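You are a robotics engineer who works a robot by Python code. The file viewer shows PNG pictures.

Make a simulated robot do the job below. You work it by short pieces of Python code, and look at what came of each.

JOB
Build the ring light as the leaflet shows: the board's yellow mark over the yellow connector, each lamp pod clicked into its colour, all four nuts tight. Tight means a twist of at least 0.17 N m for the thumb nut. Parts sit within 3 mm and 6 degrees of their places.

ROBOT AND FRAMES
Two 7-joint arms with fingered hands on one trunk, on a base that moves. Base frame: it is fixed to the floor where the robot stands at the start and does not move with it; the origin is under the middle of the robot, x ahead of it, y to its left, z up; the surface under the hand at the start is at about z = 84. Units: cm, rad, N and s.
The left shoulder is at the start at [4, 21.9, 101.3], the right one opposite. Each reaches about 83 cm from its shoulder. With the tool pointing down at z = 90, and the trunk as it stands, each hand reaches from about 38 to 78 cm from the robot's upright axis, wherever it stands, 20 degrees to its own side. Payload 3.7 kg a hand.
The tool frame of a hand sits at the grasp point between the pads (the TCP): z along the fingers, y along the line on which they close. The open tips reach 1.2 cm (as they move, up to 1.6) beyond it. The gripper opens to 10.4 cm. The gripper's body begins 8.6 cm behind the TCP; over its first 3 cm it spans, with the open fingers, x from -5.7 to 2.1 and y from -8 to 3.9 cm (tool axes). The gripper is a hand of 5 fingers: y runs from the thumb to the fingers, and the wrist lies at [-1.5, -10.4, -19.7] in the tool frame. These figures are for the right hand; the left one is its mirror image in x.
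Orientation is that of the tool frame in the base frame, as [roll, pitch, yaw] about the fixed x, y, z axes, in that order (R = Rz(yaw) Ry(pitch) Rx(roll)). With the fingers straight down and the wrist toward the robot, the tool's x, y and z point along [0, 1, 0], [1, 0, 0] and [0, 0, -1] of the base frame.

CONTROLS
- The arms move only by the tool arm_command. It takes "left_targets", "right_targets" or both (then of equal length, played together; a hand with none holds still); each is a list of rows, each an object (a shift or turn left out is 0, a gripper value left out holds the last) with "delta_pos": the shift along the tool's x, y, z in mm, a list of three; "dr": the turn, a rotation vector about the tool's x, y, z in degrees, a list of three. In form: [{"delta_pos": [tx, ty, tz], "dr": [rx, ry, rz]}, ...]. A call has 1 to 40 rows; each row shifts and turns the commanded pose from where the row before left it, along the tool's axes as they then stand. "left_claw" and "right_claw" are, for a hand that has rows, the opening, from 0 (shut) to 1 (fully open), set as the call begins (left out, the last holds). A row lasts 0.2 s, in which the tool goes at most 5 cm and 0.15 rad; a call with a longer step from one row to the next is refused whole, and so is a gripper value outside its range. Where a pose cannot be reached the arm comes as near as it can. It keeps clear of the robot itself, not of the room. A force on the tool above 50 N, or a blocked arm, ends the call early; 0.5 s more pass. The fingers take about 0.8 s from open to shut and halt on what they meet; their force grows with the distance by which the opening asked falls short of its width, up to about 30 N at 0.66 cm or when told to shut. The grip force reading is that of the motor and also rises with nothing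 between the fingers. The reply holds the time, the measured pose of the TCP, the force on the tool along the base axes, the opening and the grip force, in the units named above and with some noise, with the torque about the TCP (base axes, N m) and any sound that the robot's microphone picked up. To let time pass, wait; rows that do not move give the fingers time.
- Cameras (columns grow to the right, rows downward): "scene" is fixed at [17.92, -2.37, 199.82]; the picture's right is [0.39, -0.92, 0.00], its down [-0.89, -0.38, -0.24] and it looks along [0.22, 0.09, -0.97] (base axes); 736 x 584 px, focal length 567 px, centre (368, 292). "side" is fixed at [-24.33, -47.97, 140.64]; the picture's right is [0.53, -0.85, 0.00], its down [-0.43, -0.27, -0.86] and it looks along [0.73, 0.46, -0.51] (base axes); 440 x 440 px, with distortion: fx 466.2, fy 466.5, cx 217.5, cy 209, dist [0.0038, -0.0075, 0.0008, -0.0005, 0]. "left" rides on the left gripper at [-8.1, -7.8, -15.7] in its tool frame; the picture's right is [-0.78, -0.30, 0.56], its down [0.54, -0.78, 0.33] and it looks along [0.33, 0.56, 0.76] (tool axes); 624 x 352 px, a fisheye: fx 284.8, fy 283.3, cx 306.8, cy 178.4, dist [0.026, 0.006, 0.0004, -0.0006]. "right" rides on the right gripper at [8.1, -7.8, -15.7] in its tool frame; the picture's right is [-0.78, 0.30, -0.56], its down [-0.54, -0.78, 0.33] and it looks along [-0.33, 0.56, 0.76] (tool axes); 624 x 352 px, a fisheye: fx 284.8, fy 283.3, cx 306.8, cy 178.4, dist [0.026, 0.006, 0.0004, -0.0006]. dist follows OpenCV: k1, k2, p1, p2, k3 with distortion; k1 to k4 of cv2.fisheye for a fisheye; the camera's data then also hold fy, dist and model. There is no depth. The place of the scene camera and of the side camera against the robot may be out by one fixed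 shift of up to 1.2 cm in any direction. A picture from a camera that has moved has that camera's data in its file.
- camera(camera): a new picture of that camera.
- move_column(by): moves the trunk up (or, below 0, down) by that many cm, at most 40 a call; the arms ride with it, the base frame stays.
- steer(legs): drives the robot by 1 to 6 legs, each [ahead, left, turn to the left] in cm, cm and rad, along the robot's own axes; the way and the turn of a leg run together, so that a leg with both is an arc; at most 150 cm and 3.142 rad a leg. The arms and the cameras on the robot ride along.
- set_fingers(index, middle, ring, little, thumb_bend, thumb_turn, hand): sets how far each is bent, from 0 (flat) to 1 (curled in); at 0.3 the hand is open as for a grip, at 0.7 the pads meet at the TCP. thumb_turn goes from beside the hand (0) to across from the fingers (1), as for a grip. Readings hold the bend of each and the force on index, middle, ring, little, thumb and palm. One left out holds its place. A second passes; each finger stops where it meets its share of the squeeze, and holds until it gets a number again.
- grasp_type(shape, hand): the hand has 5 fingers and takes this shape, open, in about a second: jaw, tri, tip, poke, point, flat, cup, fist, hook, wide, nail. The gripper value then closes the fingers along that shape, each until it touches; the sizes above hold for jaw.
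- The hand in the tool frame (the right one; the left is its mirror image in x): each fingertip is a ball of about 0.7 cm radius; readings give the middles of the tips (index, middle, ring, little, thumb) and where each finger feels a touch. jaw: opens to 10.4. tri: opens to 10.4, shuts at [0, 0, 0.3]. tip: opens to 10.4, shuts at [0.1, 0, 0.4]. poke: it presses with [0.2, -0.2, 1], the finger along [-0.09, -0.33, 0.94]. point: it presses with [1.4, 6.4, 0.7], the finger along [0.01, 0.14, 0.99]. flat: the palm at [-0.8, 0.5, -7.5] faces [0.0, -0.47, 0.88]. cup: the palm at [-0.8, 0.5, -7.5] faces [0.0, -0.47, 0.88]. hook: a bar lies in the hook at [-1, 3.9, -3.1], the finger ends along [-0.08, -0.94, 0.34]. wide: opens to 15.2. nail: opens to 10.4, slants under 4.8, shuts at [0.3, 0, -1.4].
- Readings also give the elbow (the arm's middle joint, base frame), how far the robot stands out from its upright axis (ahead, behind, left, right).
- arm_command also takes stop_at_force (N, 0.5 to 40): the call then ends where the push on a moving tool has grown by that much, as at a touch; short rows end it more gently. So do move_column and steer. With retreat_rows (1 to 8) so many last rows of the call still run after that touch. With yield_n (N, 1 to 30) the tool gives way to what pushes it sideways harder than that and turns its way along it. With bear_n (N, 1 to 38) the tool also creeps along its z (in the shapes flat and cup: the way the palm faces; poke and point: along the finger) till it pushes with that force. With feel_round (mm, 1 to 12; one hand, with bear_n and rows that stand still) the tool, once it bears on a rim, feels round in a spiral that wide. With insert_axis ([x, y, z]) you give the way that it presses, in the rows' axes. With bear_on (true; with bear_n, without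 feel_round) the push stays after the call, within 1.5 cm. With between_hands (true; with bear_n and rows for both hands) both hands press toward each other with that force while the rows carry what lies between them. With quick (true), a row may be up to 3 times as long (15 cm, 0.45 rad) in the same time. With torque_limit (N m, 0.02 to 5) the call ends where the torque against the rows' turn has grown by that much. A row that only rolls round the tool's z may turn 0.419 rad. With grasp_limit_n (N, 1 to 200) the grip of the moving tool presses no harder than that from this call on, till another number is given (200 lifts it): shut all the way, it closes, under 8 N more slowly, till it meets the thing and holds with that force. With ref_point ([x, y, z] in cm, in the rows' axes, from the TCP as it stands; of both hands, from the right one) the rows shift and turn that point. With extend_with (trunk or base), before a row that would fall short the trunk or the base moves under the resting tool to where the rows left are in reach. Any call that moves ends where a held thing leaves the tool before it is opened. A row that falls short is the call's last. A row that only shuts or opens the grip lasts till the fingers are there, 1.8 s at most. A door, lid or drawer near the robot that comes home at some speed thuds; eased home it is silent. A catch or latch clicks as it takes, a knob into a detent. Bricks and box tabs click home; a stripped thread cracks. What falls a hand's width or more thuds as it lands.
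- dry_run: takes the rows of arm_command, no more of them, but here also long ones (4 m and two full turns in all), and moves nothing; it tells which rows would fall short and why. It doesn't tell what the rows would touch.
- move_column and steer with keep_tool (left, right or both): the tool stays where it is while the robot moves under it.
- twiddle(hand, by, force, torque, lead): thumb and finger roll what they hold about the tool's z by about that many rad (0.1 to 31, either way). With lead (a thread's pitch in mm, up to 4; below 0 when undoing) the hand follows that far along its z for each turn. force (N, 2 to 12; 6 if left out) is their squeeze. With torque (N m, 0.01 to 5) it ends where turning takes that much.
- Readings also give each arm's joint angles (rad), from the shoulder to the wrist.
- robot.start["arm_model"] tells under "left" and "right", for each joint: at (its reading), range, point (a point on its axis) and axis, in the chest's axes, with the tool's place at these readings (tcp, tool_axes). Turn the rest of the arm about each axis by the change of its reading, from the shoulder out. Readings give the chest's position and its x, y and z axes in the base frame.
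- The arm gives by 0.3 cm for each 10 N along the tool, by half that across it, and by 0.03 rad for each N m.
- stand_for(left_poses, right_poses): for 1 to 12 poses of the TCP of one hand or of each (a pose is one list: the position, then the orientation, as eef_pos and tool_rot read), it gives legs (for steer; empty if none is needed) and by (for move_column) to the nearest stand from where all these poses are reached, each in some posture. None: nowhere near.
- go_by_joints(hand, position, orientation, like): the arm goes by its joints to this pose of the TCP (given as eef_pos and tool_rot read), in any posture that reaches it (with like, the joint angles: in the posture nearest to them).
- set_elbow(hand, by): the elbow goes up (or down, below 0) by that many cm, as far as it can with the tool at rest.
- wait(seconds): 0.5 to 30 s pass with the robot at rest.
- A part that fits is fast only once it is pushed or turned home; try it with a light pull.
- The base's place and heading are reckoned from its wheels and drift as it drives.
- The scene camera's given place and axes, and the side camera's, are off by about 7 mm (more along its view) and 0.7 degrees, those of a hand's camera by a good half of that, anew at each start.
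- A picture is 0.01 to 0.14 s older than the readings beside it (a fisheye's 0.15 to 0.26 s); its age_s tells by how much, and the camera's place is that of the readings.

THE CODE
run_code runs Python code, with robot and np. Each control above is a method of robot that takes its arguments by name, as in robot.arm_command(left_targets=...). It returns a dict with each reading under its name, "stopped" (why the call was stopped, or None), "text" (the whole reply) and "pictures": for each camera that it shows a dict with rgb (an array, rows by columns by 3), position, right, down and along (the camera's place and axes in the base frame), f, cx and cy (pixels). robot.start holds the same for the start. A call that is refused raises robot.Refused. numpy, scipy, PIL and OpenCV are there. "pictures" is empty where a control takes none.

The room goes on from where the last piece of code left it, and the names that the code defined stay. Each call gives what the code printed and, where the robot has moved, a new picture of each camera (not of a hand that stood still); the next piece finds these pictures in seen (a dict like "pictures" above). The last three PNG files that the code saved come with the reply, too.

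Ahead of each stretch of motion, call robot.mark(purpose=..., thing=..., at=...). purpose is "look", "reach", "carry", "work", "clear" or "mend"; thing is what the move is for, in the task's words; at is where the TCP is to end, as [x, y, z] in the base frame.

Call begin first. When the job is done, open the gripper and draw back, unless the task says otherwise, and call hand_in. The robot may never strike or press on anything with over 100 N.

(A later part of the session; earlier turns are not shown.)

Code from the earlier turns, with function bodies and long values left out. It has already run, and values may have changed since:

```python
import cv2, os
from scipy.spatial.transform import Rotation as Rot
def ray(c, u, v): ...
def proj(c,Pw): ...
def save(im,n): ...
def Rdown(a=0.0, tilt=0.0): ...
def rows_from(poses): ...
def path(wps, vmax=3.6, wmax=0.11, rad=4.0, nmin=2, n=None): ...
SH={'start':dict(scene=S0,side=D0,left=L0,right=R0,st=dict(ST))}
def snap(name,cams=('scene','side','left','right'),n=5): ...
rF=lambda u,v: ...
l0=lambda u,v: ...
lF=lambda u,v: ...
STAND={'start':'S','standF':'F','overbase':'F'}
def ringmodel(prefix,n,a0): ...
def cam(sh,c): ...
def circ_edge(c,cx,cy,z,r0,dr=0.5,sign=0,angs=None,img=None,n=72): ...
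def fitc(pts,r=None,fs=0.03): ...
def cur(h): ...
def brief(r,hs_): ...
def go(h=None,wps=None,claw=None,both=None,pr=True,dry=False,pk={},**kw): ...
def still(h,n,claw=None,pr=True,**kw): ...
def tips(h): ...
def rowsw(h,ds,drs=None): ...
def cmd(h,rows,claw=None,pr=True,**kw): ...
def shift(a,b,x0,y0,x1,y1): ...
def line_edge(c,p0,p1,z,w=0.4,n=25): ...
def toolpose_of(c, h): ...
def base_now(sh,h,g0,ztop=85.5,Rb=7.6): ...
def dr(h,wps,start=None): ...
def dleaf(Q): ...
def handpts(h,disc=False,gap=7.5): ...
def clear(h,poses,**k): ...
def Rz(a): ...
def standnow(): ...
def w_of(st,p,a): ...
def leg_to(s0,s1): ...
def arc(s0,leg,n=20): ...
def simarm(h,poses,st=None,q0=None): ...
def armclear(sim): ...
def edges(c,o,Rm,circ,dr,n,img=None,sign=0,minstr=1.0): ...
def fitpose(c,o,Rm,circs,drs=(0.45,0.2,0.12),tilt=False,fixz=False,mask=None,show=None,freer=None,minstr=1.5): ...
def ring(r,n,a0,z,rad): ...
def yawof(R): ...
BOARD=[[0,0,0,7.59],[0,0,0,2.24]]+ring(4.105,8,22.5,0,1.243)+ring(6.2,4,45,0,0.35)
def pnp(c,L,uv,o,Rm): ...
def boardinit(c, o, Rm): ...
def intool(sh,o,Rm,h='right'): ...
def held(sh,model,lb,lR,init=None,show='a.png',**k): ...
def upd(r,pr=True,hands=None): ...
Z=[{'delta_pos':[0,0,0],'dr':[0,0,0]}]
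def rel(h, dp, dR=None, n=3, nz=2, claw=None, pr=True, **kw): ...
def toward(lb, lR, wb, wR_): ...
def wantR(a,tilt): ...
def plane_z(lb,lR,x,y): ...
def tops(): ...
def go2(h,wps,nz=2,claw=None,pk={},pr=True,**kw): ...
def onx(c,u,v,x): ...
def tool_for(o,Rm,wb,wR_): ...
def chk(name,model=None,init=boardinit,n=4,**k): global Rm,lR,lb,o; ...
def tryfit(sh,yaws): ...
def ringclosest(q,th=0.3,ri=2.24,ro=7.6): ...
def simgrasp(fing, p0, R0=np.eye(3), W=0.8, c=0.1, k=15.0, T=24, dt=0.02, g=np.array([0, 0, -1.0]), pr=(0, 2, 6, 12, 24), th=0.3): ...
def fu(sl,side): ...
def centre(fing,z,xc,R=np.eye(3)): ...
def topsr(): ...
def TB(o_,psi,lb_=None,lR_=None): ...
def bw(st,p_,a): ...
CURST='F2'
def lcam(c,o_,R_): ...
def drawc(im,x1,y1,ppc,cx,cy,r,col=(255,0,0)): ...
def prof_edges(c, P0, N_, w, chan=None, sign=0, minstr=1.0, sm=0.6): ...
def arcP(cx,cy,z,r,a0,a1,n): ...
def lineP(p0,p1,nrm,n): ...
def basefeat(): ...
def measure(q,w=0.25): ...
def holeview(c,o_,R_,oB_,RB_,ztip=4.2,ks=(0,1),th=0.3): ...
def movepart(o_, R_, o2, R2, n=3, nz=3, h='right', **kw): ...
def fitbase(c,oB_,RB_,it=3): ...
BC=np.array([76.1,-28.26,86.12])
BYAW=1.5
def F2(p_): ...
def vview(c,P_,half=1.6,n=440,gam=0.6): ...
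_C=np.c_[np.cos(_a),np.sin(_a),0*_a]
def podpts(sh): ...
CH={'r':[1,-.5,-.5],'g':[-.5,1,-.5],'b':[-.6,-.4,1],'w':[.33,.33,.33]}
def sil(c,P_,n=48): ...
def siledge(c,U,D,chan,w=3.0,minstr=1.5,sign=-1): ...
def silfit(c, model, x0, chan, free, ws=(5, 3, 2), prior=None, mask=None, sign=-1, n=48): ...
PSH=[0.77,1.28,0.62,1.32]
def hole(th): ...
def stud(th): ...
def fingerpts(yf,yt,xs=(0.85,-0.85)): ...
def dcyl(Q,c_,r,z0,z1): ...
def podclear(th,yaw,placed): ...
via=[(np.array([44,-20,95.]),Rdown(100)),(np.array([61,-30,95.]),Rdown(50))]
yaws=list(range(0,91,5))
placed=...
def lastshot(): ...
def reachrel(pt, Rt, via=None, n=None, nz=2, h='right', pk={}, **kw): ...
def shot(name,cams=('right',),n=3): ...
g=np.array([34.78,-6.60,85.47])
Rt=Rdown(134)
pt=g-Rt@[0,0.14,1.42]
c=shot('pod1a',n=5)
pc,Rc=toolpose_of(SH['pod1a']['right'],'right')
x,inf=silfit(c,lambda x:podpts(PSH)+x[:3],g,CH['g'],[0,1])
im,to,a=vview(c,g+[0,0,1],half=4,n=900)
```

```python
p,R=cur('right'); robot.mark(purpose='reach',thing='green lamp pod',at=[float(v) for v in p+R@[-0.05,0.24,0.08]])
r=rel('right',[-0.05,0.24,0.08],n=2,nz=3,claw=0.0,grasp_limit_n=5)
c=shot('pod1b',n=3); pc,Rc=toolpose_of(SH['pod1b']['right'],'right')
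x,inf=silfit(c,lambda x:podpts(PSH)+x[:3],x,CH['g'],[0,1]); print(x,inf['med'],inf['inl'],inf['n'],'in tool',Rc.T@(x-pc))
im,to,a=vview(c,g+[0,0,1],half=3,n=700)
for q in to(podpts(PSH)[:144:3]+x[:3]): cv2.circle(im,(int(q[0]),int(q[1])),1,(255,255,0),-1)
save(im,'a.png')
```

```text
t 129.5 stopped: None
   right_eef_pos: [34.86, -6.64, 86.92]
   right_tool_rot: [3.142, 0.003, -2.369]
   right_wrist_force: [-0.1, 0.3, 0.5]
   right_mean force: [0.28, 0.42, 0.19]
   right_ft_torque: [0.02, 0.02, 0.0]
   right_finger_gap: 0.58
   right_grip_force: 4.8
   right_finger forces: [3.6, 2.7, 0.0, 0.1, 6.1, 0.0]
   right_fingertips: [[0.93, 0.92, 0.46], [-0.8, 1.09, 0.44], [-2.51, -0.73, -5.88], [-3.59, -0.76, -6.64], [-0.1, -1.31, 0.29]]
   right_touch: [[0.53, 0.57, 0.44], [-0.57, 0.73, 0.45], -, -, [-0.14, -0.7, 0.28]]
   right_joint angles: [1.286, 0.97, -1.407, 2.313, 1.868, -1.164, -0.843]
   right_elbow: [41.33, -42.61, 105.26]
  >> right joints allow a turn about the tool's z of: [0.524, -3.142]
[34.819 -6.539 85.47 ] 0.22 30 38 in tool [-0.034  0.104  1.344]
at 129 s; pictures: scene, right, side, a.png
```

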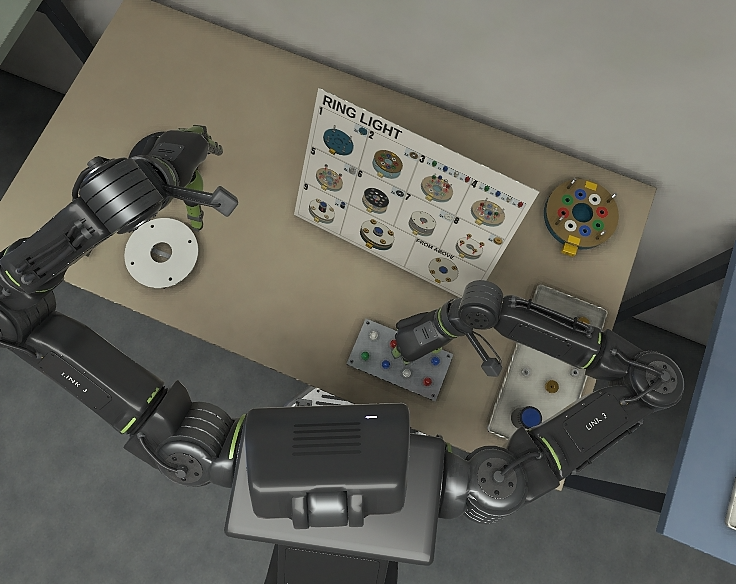

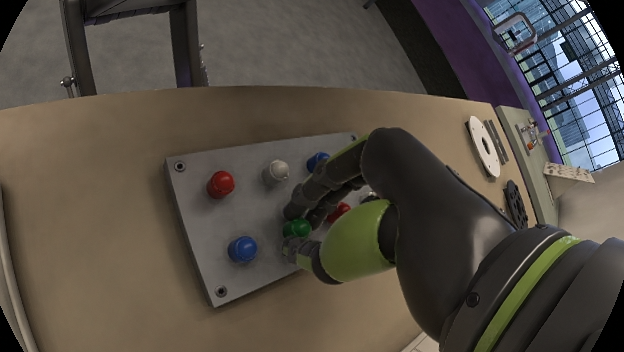

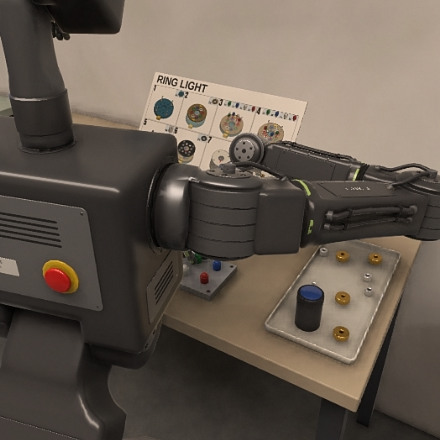

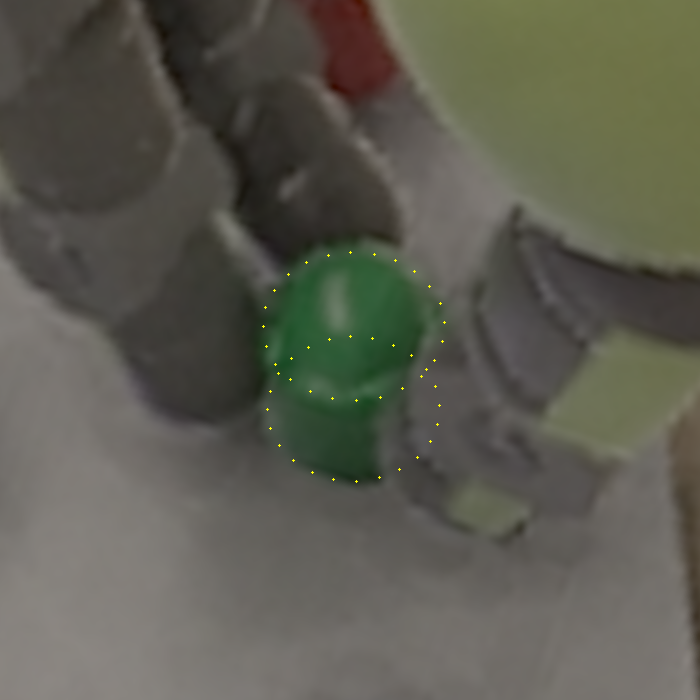

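```python
p,R=cur('right'); robot.mark(purpose='carry',thing='green lamp pod',at=[float(v) for v in p+[0,0,3]])
r=cmd('right',rowsw('right',[[0,0,d] for d in (0.2,0.5,0.7,0.8,0.8)]))
c=shot('pod1c',n=4); pc,Rc=toolpose_of(SH['pod1c']['right'],'right')
def tcam(c,pc,Rc): return lcam(c,pc,Rc@np.diag([1,-1,-1.]))   # tool frame with y,z flipped (z up)
q=tcam(c,pc,Rc); print(q['position'])
im,to,a=vview(q,[0,-0.1,-1.0],half=2.5,n=700); print(a)
for z_,r_ in [(0,0.77),(1.28,0.77)]:
    for u in to(_C[::3]*r_+[-0.034,-0.104,-1.344+z_]): cv2.circle(im,(int(u[0]),int(u[1])),1,(255,255,0),-1)
save(im,'a.png')
```

```text
t 131.0 stopped: None
   right_eef_pos: [34.67, -6.75, 89.87]
   right_tool_rot: [3.142, 0.003, -2.369]
   right_wrist_force: [-0.7, -0.1, -0.4]
   right_ft_torque: [-0.03, 0.04, 0.02]
   right_finger_gap: 0.73
   right_grip_force: 4.8
   right_finger forces: [3.5, 2.2, 0.0, 0.1, 5.9, 0.0]
   right_fingertips: [[0.92, 0.9, 0.46], [-0.88, 1.08, 0.43], [-2.48, -0.5, -6.44], [-3.63, -0.59, -6.87], [-0.1, -1.31, 0.29]]
   right_touch: [[0.56, 0.43, 0.43], [-0.53, 0.68, 0.42], -, -, [-0.02, -0.79, 0.29]]
   right_joint angles: [1.342, 0.97, -1.351, 2.321, 1.946, -1.21, -0.808]
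   right_elbow: [41.53, -42.67, 106.58]
  >> right joints allow a turn about the tool's z of: [0.524, -3.142]
[ 8.217  7.936 16.269]
33.64705387266502
at 131 s; pictures: scene, right, side, a.png
```

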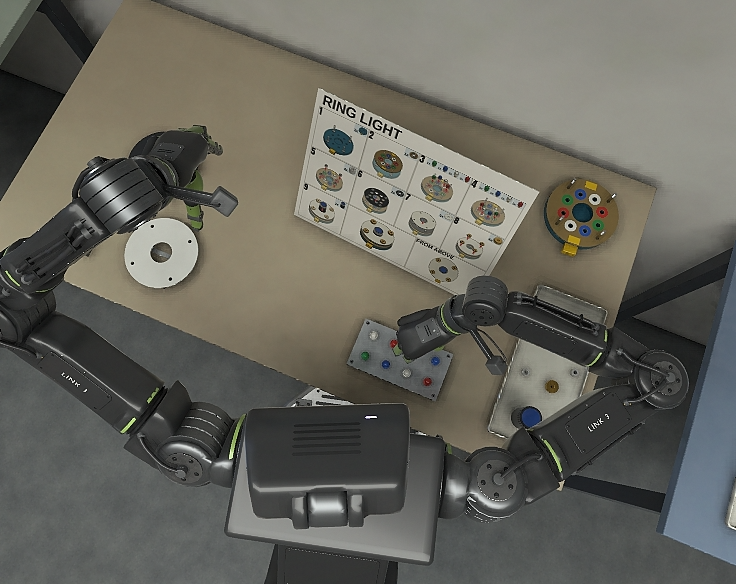

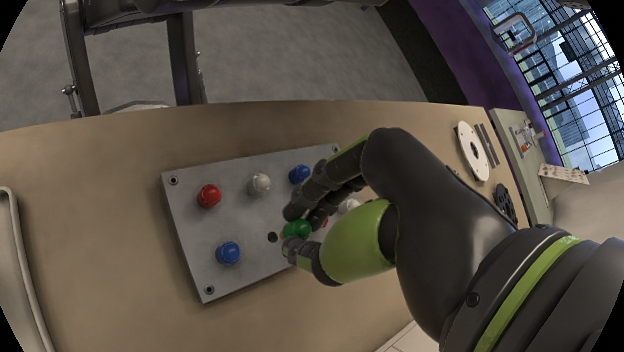

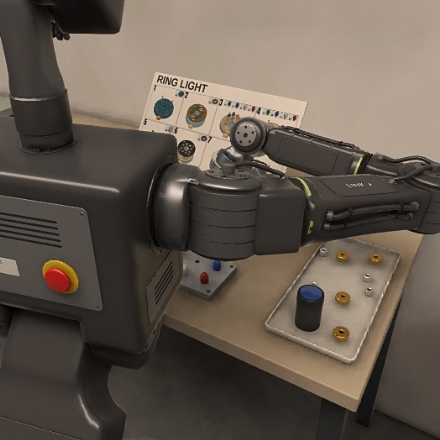

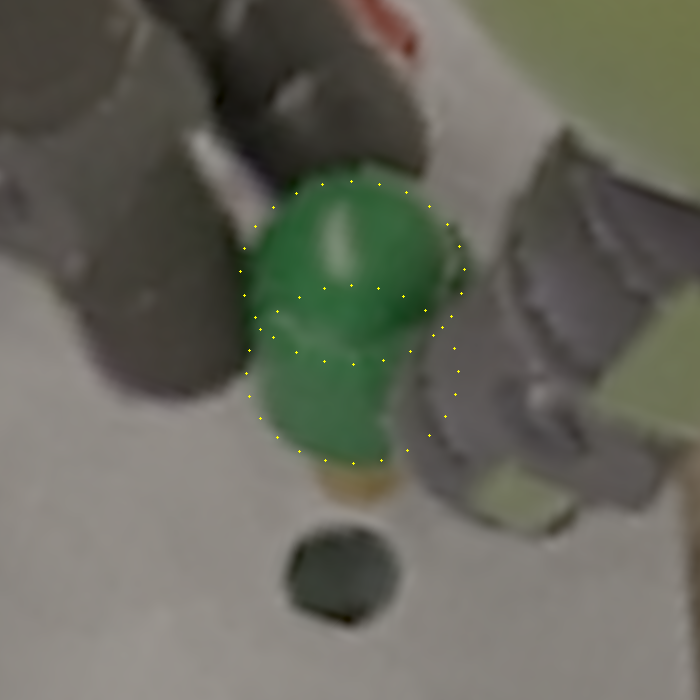

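```python
lp=np.array([-0.05,0.06,1.36])
def tobase(th,yaw,gap=0.8,L=1.2):
    R_=Rdown(yaw); p_=hole(th)-R_@lp+[0,0,L+gap]; p,R=cur('right')
    w=[(np.array([46,-20,95.]),Rdown(max(100,yaw+20))),(np.array([62,-30.5,95.5]),Rdown(max(48,yaw+5))),(np.r_[p_[:2],94.6],R_),(p_,R_)]
    ps=path([(p,R)]+w,wmax=0.135,rad=3); sim=simarm('right',ps); print(len(ps),'hand',clear('right',ps,gap=2),'arm',armclear(sim),dr('right',w))
    return w
w=tobase(67.5,70)
robot.mark(purpose='carry',thing='green lamp pod',at=[float(v) for v in w[-1][0]])
r=go2('right',w,nz=2,pk=dict(wmax=0.135,rad=3))
c=shot('pod1d',n=4); pc,Rc=toolpose_of(SH['pod1d']['right'],'right')
(o,Rm,e),n=boardinit(c,BC,Rz(BYAW)); o,Rm,info=fitpose(c,o,Rm,BOARD[:10],tilt=True,show='a.png'); print(o,yawof(Rm),Rm[:,2],info['med'],info['inl'],n)
hw=o+Rm@np.array(BOARD[3][:3]); print('hole in tool',Rc.T@(hw-pc),'normal',Rc.T@Rm[:,2])
q=tcam(c,pc,Rc); im,to,a=vview(q,[0,-0.1,-1.5],half=2.5,n=700)
for z_,r_ in [(0,0.77),(1.28,0.77),(-1.2,0.38)]:
    for u in to(_C[::3]*r_+lp*[1,-1,-1]+[0,0,z_]): cv2.circle(im,(int(u[0]),int(u[1])),1,(255,255,0),-1)
save(im,'b.png')
```

```text
20 hand (6.0, 6, 1) arm (11.3, 2, array([ 39., -45., 107.])) every row is in reach
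t 135.9 stopped: None
   right_eef_pos: [77.51, -24.68, 89.6]
   right_tool_rot: [-3.141, 0.003, 2.793]
   right_wrist_force: [0.6, -0.4, -0.4]
   right_mean force: [0.17, 0.14, 0.01]
   right_ft_torque: [0.0, 0.02, 0.0]
   right_finger_gap: 0.73
   right_grip_force: 5.0
   right_finger forces: [3.4, 2.6, 0.1, 0.1, 5.7, 0.0]
   right_fingertips: [[0.92, 0.9, 0.46], [-0.88, 1.08, 0.43], [-2.48, -0.5, -6.44], [-3.63, -0.59, -6.87], [-0.1, -1.31, 0.29]]
   right_touch: [[0.46, 0.63, 0.46], [-0.67, 0.73, 0.39], -, -, [-0.04, -0.76, 0.37]]
   right_joint angles: [1.428, 0.717, -1.208, 0.569, 1.878, -1.354, -1.19]
   right_elbow: [45.76, -35.42, 108.31]
  >> right joints allow a turn about the tool's z of: [2.793, 0.0]
[ 75.857 -28.437  86.211] 1.3838693728145497 [0.005 0.    1.   ] 0.011 270 4
hole in tool [ 0.288 -0.093  3.27 ] normal [-0.007  0.001 -1.   ]
at 136 s; pictures: scene, right, side, a.png, b.png
```

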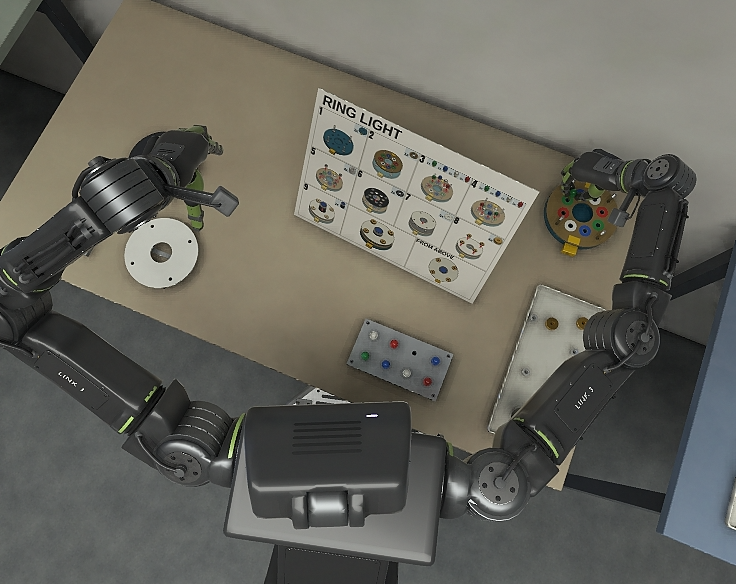

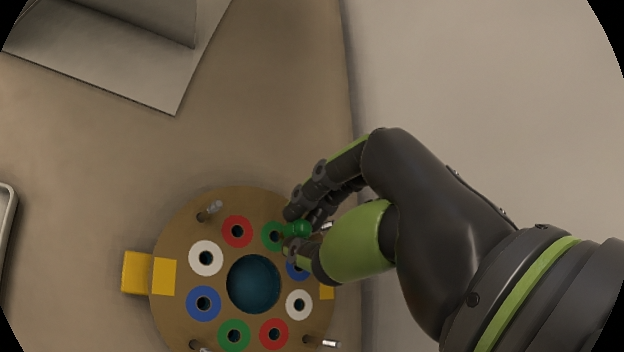

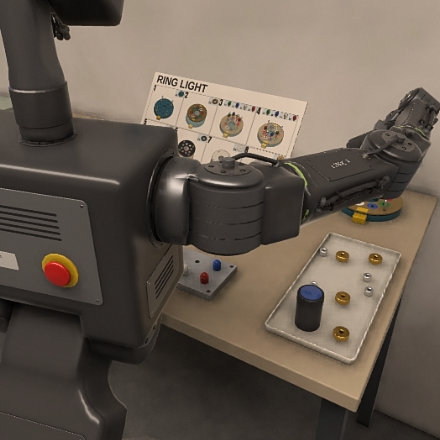

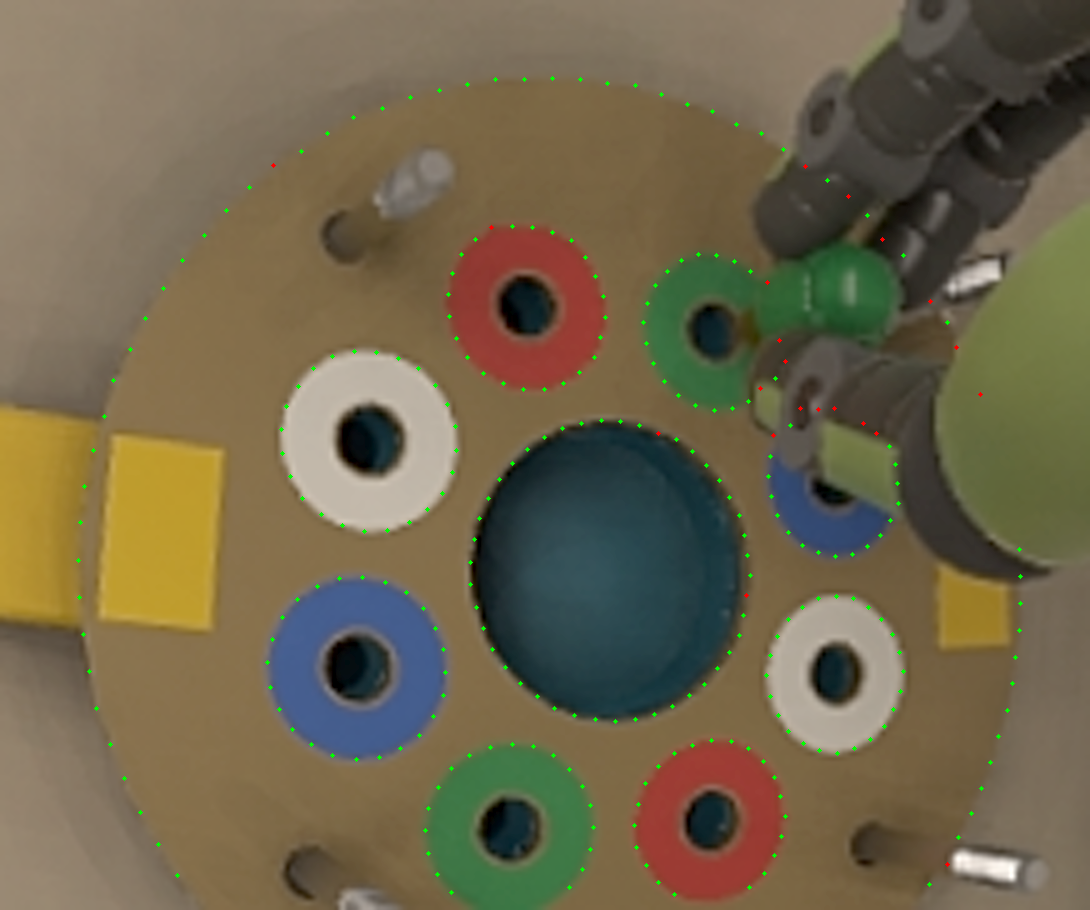

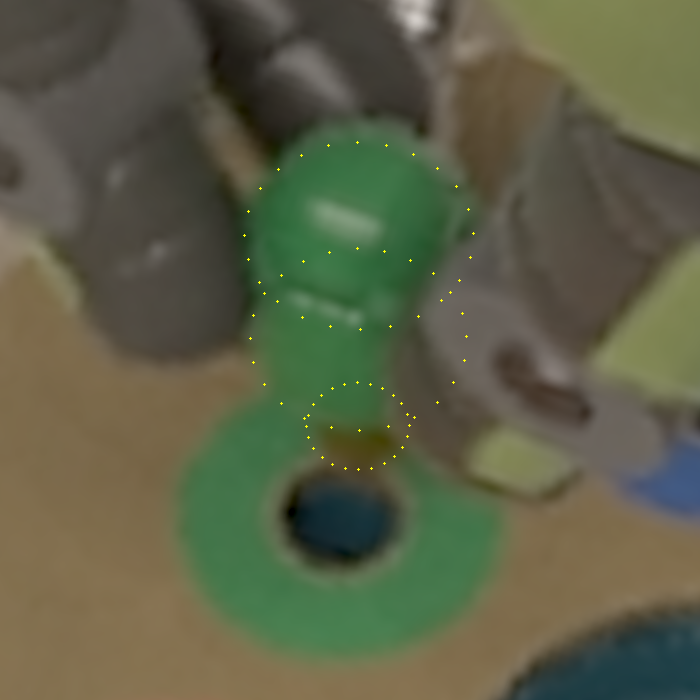

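```python
def heldpod(sh,col,x0=None,show=None,prior=(1,1,12,6,6)):
    c=cam(sh,'right'); pc,Rc=toolpose_of(SH[sh]['right'],'right'); q=tcam(c,pc,Rc)
    def Rx(x): return Rot.from_rotvec([x[3],x[4],0]).as_matrix()
    def model(x): return (podpts(PSH)-[0,0,0.95])@Rx(x).T+x[:3]+[0,0,0.95]
    mask=np.zeros((352,624),np.uint8); th=np.array([[0.25,1.3,-0.25],[0.2,1.9,0.6],[0.35,1.5,-0.7]])
    for t in th: u=proj(q,t); cv2.circle(mask,(int(u[0]),int(u[1])),13,1,-1)
    x0=np.array([-0.05,-0.06,-1.36,0,0]) if x0 is None else x0
    x,inf=silfit(q,model,x0,CH[col],range(5),ws=(3,2,2),prior=prior,mask=mask>0,n=64)
    ax=Rx(x)[:,2]; b=x[:3]+[0,0,0.95]-0.95*ax; tip=b-1.2*ax; fl=np.array([1,-1,-1.])
    print('pod bottom',b*fl,'axis(down)',-ax*fl,'tip',tip*fl,inf['med'],inf['inl'],inf['n'])
    im=None
    if show is not None:
        im,to,a=vview(q,[0,-0.1,-1.0],half=2.0,n=500)
        for z_,r_ in [(0,0.77),(1.28,0.77),(-1.2,0.38)]:
            for u in to((_C[::3]*r_+[0,0,z_])@Rx(x).T+b): cv2.circle(im,(int(u[0]),int(u[1])),1,(255,255,0),-1)
        for e in inf['E']:
            u=to(q['position']+ray(q,e[0],e[1])*19)[0]; cv2.circle(im,(int(u[0]),int(u[1])),2,(255,0,0),-1)
    return b*fl,-ax*fl,im
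ims=[heldpod(s,'g',show=1)[2] for s in ('pod1b','pod1c')]
save(np.hstack(ims),'a.png')
```

```text
pod bottom [-0.011  0.104  1.362] axis(down) [ 0.042 -0.002  0.999] tip [0.039 0.101 2.561] 0.16 36 49
pod bottom [-0.045  0.02   1.354] axis(down) [ 0.055 -0.054  0.997] tip [ 0.021 -0.045  2.55 ] 0.15 46 47
at 136 s; pictures: a.png
```

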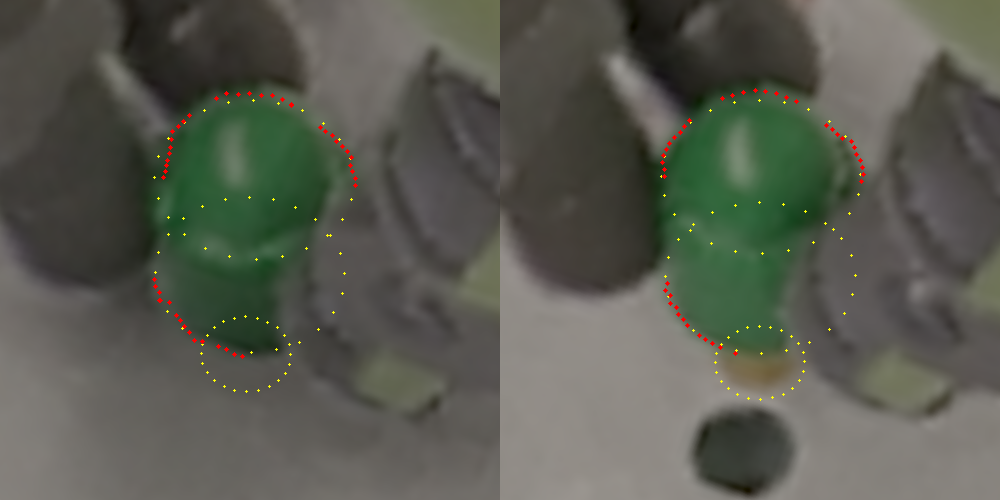

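```python
def align(a,b):
    a=a/np.linalg.norm(a); b=b/np.linalg.norm(b); v=np.cross(a,b); s=np.linalg.norm(v)
    return np.eye(3) if s<1e-9 else Rot.from_rotvec(v/s*np.arctan2(s,a@b)).as_matrix()
def boardfit(sh,h='right',model=None,show=None):
    c=cam(sh,h); pc,Rc=toolpose_of(SH[sh][h],h); o,Rm=BC.copy(),Rz(BYAW)
    o,Rm,info=fitpose(c,o,Rm,(model or BOARD[:10]),drs=(0.7,0.45),fixz=True)
    o,Rm,info=fitpose(c,o,Rm,(model or BOARD[:10]),tilt=True,drs=(0.3,0.2,0.12),show=show)
    print('board',o,'yaw %.2f'%yawof(Rm),Rm[:,2],info['med'],info['inl'],'/',info['n'])
    return Rc.T@(o-pc),Rc.T@Rm
def holet(lo,lRm,th,r=4.1): a=np.radians(th); return lo+lRm@[r*np.cos(a),r*np.sin(a),0]
lo,lRm=boardfit('pod1d'); ht=holet(lo,lRm,67.5); nt=lRm[:,2]; print(ht,nt)
ax=np.array([0.02,-0.055,1]); ax/=np.linalg.norm(ax); tip=np.array([-0.01,-0.05,2.5])
dR=align(ax,-nt); dp=ht+0.25*nt-dR@tip; print(dp,Rot.from_matrix(dR).as_rotvec(degrees=True))
p,R=cur('right'); robot.mark(purpose='carry',thing='green lamp pod',at=[float(v) for v in p+R@dp])
r=rel('right',dp,dR,n=3,nz=2,pr=False)
c=shot('pod1e',n=4); lo,lRm=boardfit('pod1e'); ht=holet(lo,lRm,67.5); nt=lRm[:,2]; print('hole',ht,nt,'tip miss',(ht-tip)-nt*((ht-tip)@nt),'height',(tip-ht)@nt)
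def podview(sh,b,ax,ht=None,nt=None,n=600,L=1.15):
    c=cam(sh,'right'); pc,Rc=toolpose_of(SH[sh]['right'],'right'); q=tcam(c,pc,Rc); fl=np.array([1,-1,-1.]); Rr=align(np.array([0,0,1.]),-ax*fl)
    im,to,a=vview(q,[0,-0.1,-1.3],half=2.2,n=n)
    for z_,r_ in [(0,0.77),(1.28,0.77),(-L,0.38)]:
        for u in to((_C[::3]*r_+[0,0,z_])@Rr.T+b*fl): cv2.circle(im,(int(u[0]),int(u[1])),1,(255,255,0),-1)
    if ht is not None:
        for u in to((_C[::3]*0.45)@align(np.array([0,0,1.]),nt*fl).T+ht*fl): cv2.circle(im,(int(u[0]),int(u[1])),1,(255,0,255),-1)
    return im
save(podview('pod1e',tip-1.15*ax,ax,ht,nt),'a.png')
```

```text
board [ 75.857 -28.437  86.211] yaw 1.39 [ 0.005 -0.     1.   ] 0.011 269 / 290
[ 0.288 -0.098  3.268] [-0.007  0.001 -1.   ]
[ 0.328 -0.183  0.52 ] [-3.115 -0.719  0.023]
board [ 75.977 -28.427  86.307] yaw 1.50 [ 0.006 -0.001  1.   ] 0.01 253 / 279
hole [-0.22  -0.078  2.719] [-0.015  0.055 -0.998] tip miss [-0.213 -0.016  0.002] height 0.2170811395411092
at 137 s; pictures: scene, right, side, a.png
```

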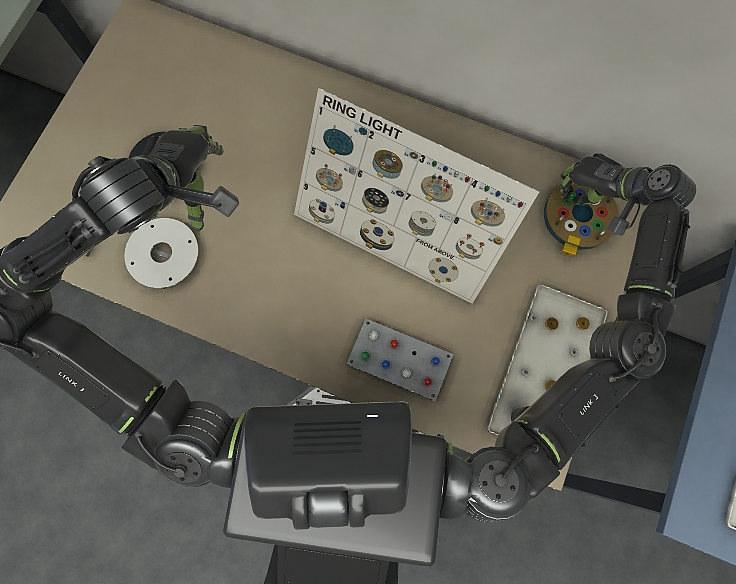

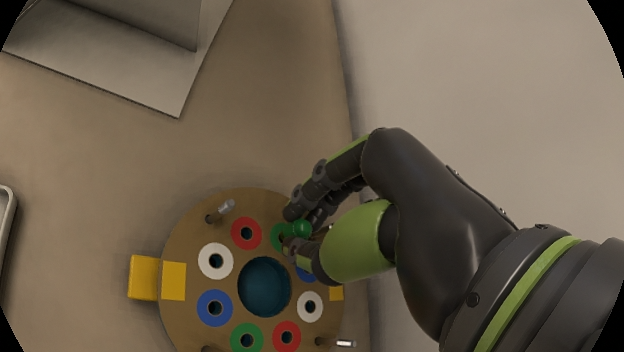

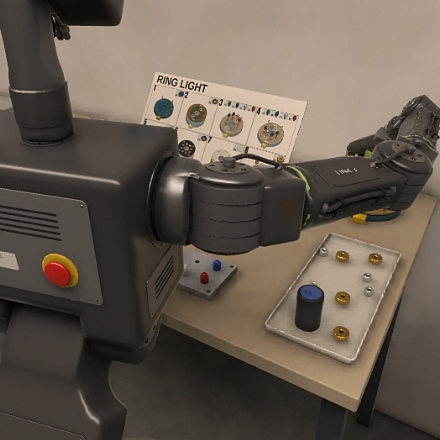

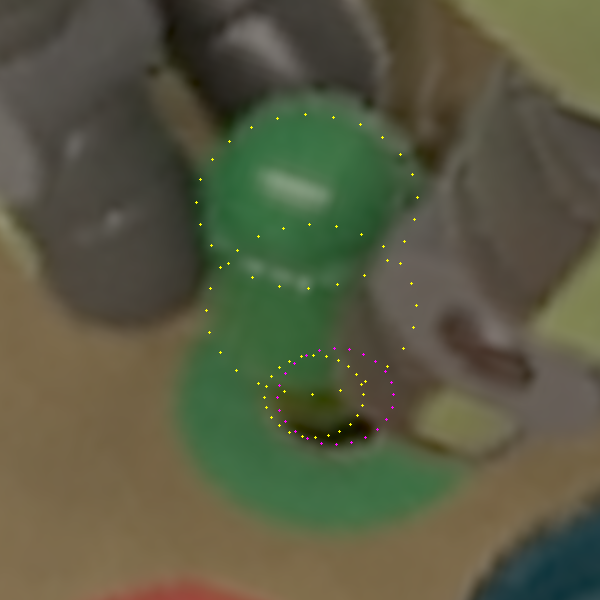

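```python
miss=(ht-tip)-nt*((ht-tip)@nt)
robot.mark(purpose='carry',thing='green lamp pod',at=[float(v) for v in cur('right')[0]+[0.2,-0.05,-0.5]])
W=[(np.zeros(3),np.eye(3)),(miss-0.05*nt,np.eye(3)),(miss-0.5*nt,np.eye(3))]
rows=rows_from(W[:2])+rows_from(path(W[1:],n=2))+Z*2
r=cmd('right',rows,stop_at_force=2.0)
c=shot('pod1f',n=4); lo,lRm=boardfit('pod1f'); ht=holet(lo,lRm,67.5); nt=lRm[:,2]; print('hole',ht,nt,'tip miss',(ht-tip)-nt*((ht-tip)@nt),'height',(tip-ht)@nt)
save(podview('pod1f',tip-1.15*ax,ax,ht,nt),'a.png')
```

```text
t 138.5 stopped: None
   right_eef_pos: [77.41, -24.77, 88.45]
   right_tool_rot: [3.088, 0.011, 2.787]
   right_wrist_force: [0.3, 0.8, 0.0]
   right_mean force: [0.24, 0.14, -0.52]
   right_ft_torque: [-0.01, -0.04, 0.0]
   right_finger_gap: 0.73
   right_grip_force: 4.9
   right_finger forces: [3.4, 2.7, 0.1, 0.0, 5.7, 0.1]
   right_fingertips: [[0.92, 0.9, 0.46], [-0.88, 1.08, 0.43], [-2.48, -0.5, -6.44], [-3.63, -0.59, -6.87], [-0.1, -1.31, 0.29]]
   right_touch: [[0.5, 0.59, 0.45], [-0.64, 0.72, 0.39], -, -, [-0.08, -0.57, 0.28]]
   right_joint angles: [1.365, 0.768, -1.168, 0.649, 1.913, -1.3, -1.192]
   right_elbow: [44.99, -37.1, 107.3]
  >> right joints allow a turn about the tool's z of: [2.967, -0.175]
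board [ 76.048 -28.409  86.182] yaw 1.39 [0.007 0.002 1.   ] 0.013 249 / 279
hole [-0.076 -0.009  2.178] [-0.016  0.057 -0.998] tip miss [-0.06   0.023  0.002] height -0.32522364826032535
at 139 s; pictures: scene, right, side, a.png
```

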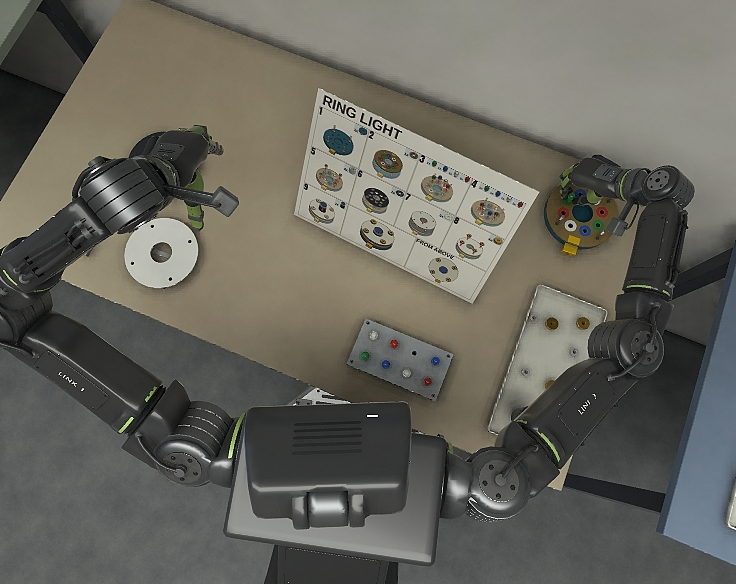

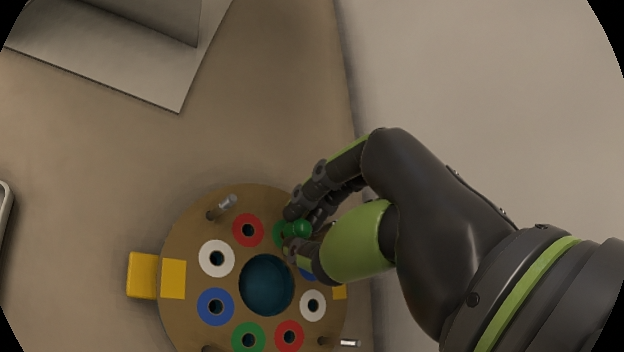

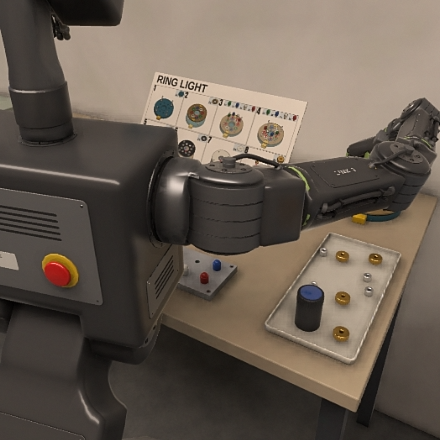

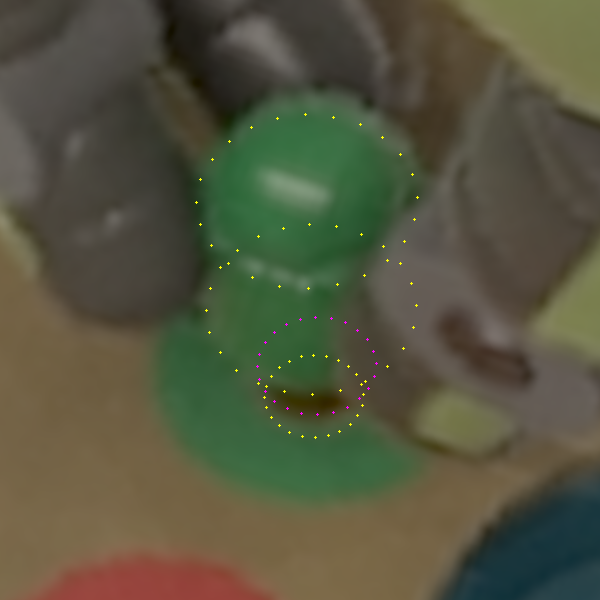

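```python
robot.mark(purpose='work',thing='green lamp pod',at=[float(v) for v in cur('right')[0]+[0,0,-0.9]])
d=-nt; miss=(ht-tip)-nt*((ht-tip)@nt)
rows=[{'delta_pos':[float(v) for v in (d*s+(miss*0.35 if i<2 else 0))*10],'dr':[0,0,0]} for i,s in enumerate((0.2,0.2,0.2,0.15,0.12,0.1,0.1))]+Z*2
r=cmd('right',rows,stop_at_force=8.0,grasp_limit_n=12); print(r['text'][-300:])
c=shot('pod1g',n=4); lo,lRm=boardfit('pod1g'); ht=holet(lo,lRm,67.5); nt=lRm[:,2]; print('hole',ht,nt,'height',(tip-ht)@nt)
save(podview('pod1g',ht,-nt,ht,nt),'a.png')
```

```text
t 140.5 stopped: None
   right_eef_pos: [77.33, -24.72, 87.63]
   right_tool_rot: [3.088, 0.011, 2.787]
   right_wrist_force: [-0.1, 1.3, 2.9]
   right_mean force: [0.39, 0.45, 2.57]
   right_ft_torque: [-0.01, -0.03, 0.06]
   right_finger_gap: 0.57
   right_grip_force: 12.0
   right_finger forces: [7.1, 7.4, 0.0, 0.0, 12.1, 0.1]
   right_fingertips: [[1.0, 0.91, 0.39], [-0.88, 1.08, 0.43], [-2.6, -0.52, -6.57], [-3.67, -0.41, -6.97], [0.04, -1.22, 0.42]]
   right_touch: [[0.65, 0.66, 0.33], [-0.42, 0.79, 0.43], -, -, [-0.06, -0.78, 0.37]]
   right_joint angles: [1.353, 0.754, -1.161, 0.618, 1.913, -1.295, -1.218]
   right_elbow: [45.18, -36.59, 107.08]
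  >> right joints allow a turn about the tool's z of: [2.967, 0.0]
  >> heard: snap
 a turn about the tool's z of: [2.967, 0.0]
trunk travel left (down, up): [-35.0, 12.1]
robot x, y, heading: [7.4, -2.94, 0.259]
stands out: [68.3, 37.3, 54.1, 55.1]
chest position: [7.38, -2.93, 111.37]
chest axes: [[0.9664, 0.257, -0.0016], [-0.257, 0.9664, 0.0], [0.0016, 0.0004, 1.0]]
heard: snap
board [ 75.937 -28.412  86.242] yaw 1.45 [ 0.004 -0.     1.   ] 0.009 238 / 270
hole [0.043 0.022 1.294] [-0.014  0.055 -0.998] height -1.2076989299922354
at 141 s; pictures: scene, right, side, a.png
```

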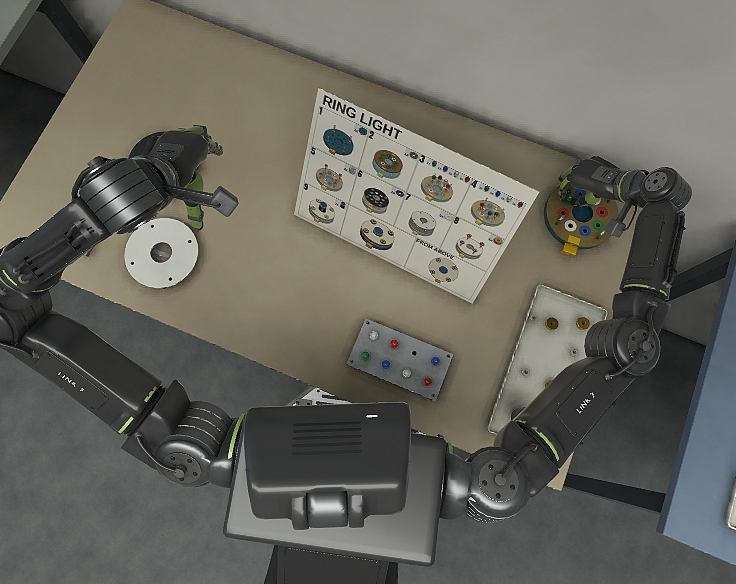

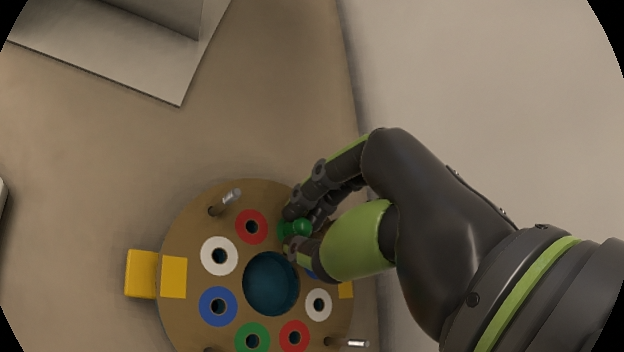

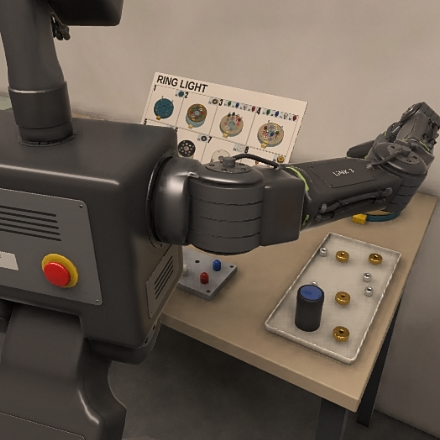

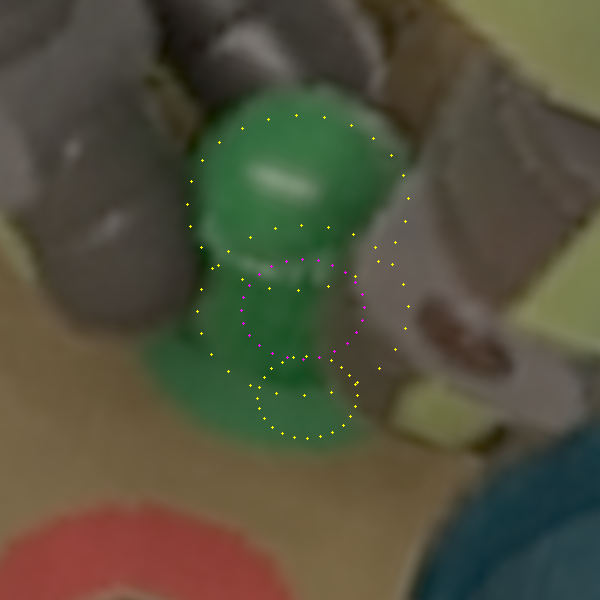

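```python
def trow(v): return {'delta_pos':[float(x) for x in np.array(v)*10],'dr':[0,0,0]}
robot.mark(purpose='work',thing='green lamp pod',at=[float(v) for v in cur('right')[0]])
r=cmd('right',[trow(-nt*0.12),trow(-nt*0.08)]+Z*2)
c=shot('pod1h',n=2); lo,lRm=boardfit('pod1h'); h1=holet(lo,lRm,67.5); i1=podview('pod1h',h1,-nt,h1,nt,n=500); print(h1)
r=cmd('right',[trow(nt*0.25),trow(nt*0.25)]+Z*2)
c=shot('pod1i',n=2); lo,lRm=boardfit('pod1i'); h2=holet(lo,lRm,67.5); i2=podview('pod1i',h2,-nt,h2,nt,n=500); print(h2,lRm[:,2])
save(np.hstack([i1,i2]),'a.png')
```

```text
t 141.4 stopped: None
   right_eef_pos: [77.32, -24.7, 87.6]
   right_tool_rot: [3.086, 0.012, 2.786]
   right_wrist_force: [1.1, 0.1, 5.8]
   right_mean force: [0.85, -0.37, 5.69]
   right_ft_torque: [-0.01, 0.01, -0.01]
   right_finger_gap: 0.58
   right_grip_force: 12.0
   right_finger forces: [6.6, 8.2, 0.0, 0.0, 12.7, 0.0]
   right_fingertips: [[1.0, 0.91, 0.39], [-0.88, 1.08, 0.43], [-2.6, -0.52, -6.57], [-3.67, -0.41, -6.97], [0.04, -1.22, 0.42]]
   right_touch: [[0.56, 0.64, 0.43], [-0.64, 0.72, 0.31], -, -, [-0.01, -0.76, 0.27]]
   right_joint angles: [1.349, 0.756, -1.159, 0.623, 1.913, -1.292, -1.216]
   right_elbow: [45.18, -36.59, 107.08]
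  >> right joints allow a turn about the tool's z of: [2.967, 0.0]
board [ 76.078 -28.351  86.126] yaw 1.50 [0.006 0.001 1.   ] 0.01 238 / 273
[0.039 0.01  1.261]
t 142.3 stopped: None
   right_eef_pos: [77.34, -24.73, 87.66]
   right_tool_rot: [3.09, 0.011, 2.787]
   right_wrist_force: [0.0, 0.9, -0.6]
   right_mean force: [-0.69, 0.49, -0.54]
   right_ft_torque: [-0.05, 0.0, -0.01]
   right_finger_gap: 0.55
   right_grip_force: 11.9
   right_finger forces: [7.5, 6.8, 0.0, 0.0, 11.6, 0.0]
   right_fingertips: [[1.0, 0.91, 0.39], [-0.85, 1.11, 0.35], [-2.6, -0.52, -6.57], [-3.67, -0.41, -6.97], [0.04, -1.22, 0.42]]
   right_touch: [[0.57, 0.57, 0.39], [-0.55, 0.83, 0.43], -, -, [0.02, -0.57, 0.28]]
   right_joint angles: [1.354, 0.754, -1.159, 0.62, 1.909, -1.299, -1.215]
   right_elbow: [45.24, -36.82, 107.1]
  >> right joints allow a turn about the tool's z of: [2.967, 0.0]
board [ 76.006 -28.344  86.178] yaw 1.60 [0.005 0.    1.   ] 0.011 231 / 278
[0.061 0.024 1.325] [-0.014  0.054 -0.998]
at 142 s; pictures: scene, side, a.png
```

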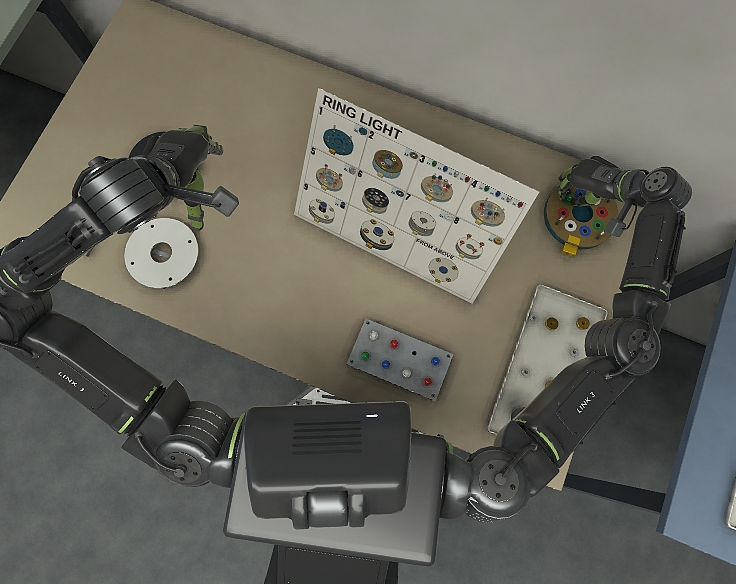

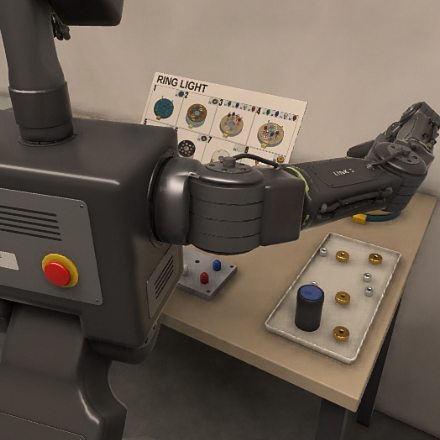

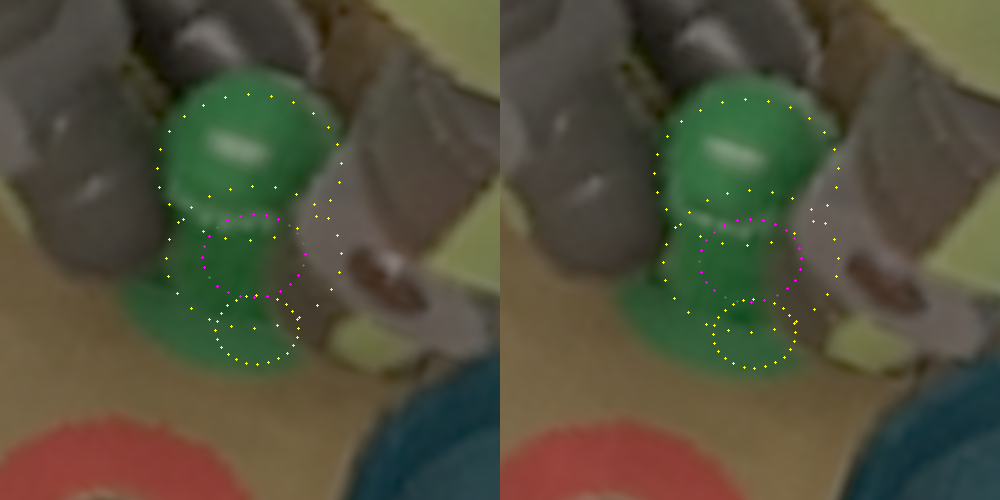

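```python
r=cmd('right',[trow(nt*0.25)]+Z*2)
c=shot('pod1j',n=2); lo,lRm=boardfit('pod1j'); h2=holet(lo,lRm,67.5); i2=podview('pod1j',h2,-nt,h2,nt,n=500); print(h2,lRm[:,2])
save(i2,'a.png')
```

```text
t 143.0 stopped: None
   right_eef_pos: [77.41, -24.73, 87.78]
   right_tool_rot: [3.09, 0.011, 2.787]
   right_wrist_force: [-0.4, 1.0, -5.3]
   right_mean force: [-0.02, 0.64, -4.16]
   right_ft_torque: [-0.01, 0.05, 0.02]
   right_finger_gap: 0.5
   right_grip_force: 12.4
   right_finger forces: [7.2, 6.6, 0.0, 0.0, 11.1, 0.0]
   right_fingertips: [[0.92, 0.93, 0.39], [-0.85, 1.11, 0.35], [-2.6, -0.52, -6.57], [-3.65, -0.54, -7.17], [0.04, -1.22, 0.42]]
   right_touch: [[0.57, 0.56, 0.36], [-0.55, 0.79, 0.44], -, -, [0.02, -0.61, 0.27]]
   right_joint angles: [1.354, 0.757, -1.159, 0.628, 1.908, -1.297, -1.21]
   right_elbow: [45.14, -37.07, 107.05]
  >> right joints allow a turn about the tool's z of: [2.967, 0.0]
board [ 76.003 -28.349  86.179] yaw 1.53 [0.006 0.003 1.   ] 0.011 246 / 275
[0.063 0.015 1.377] [-0.014  0.056 -0.998]
at 143 s; pictures: scene, side, a.png
```

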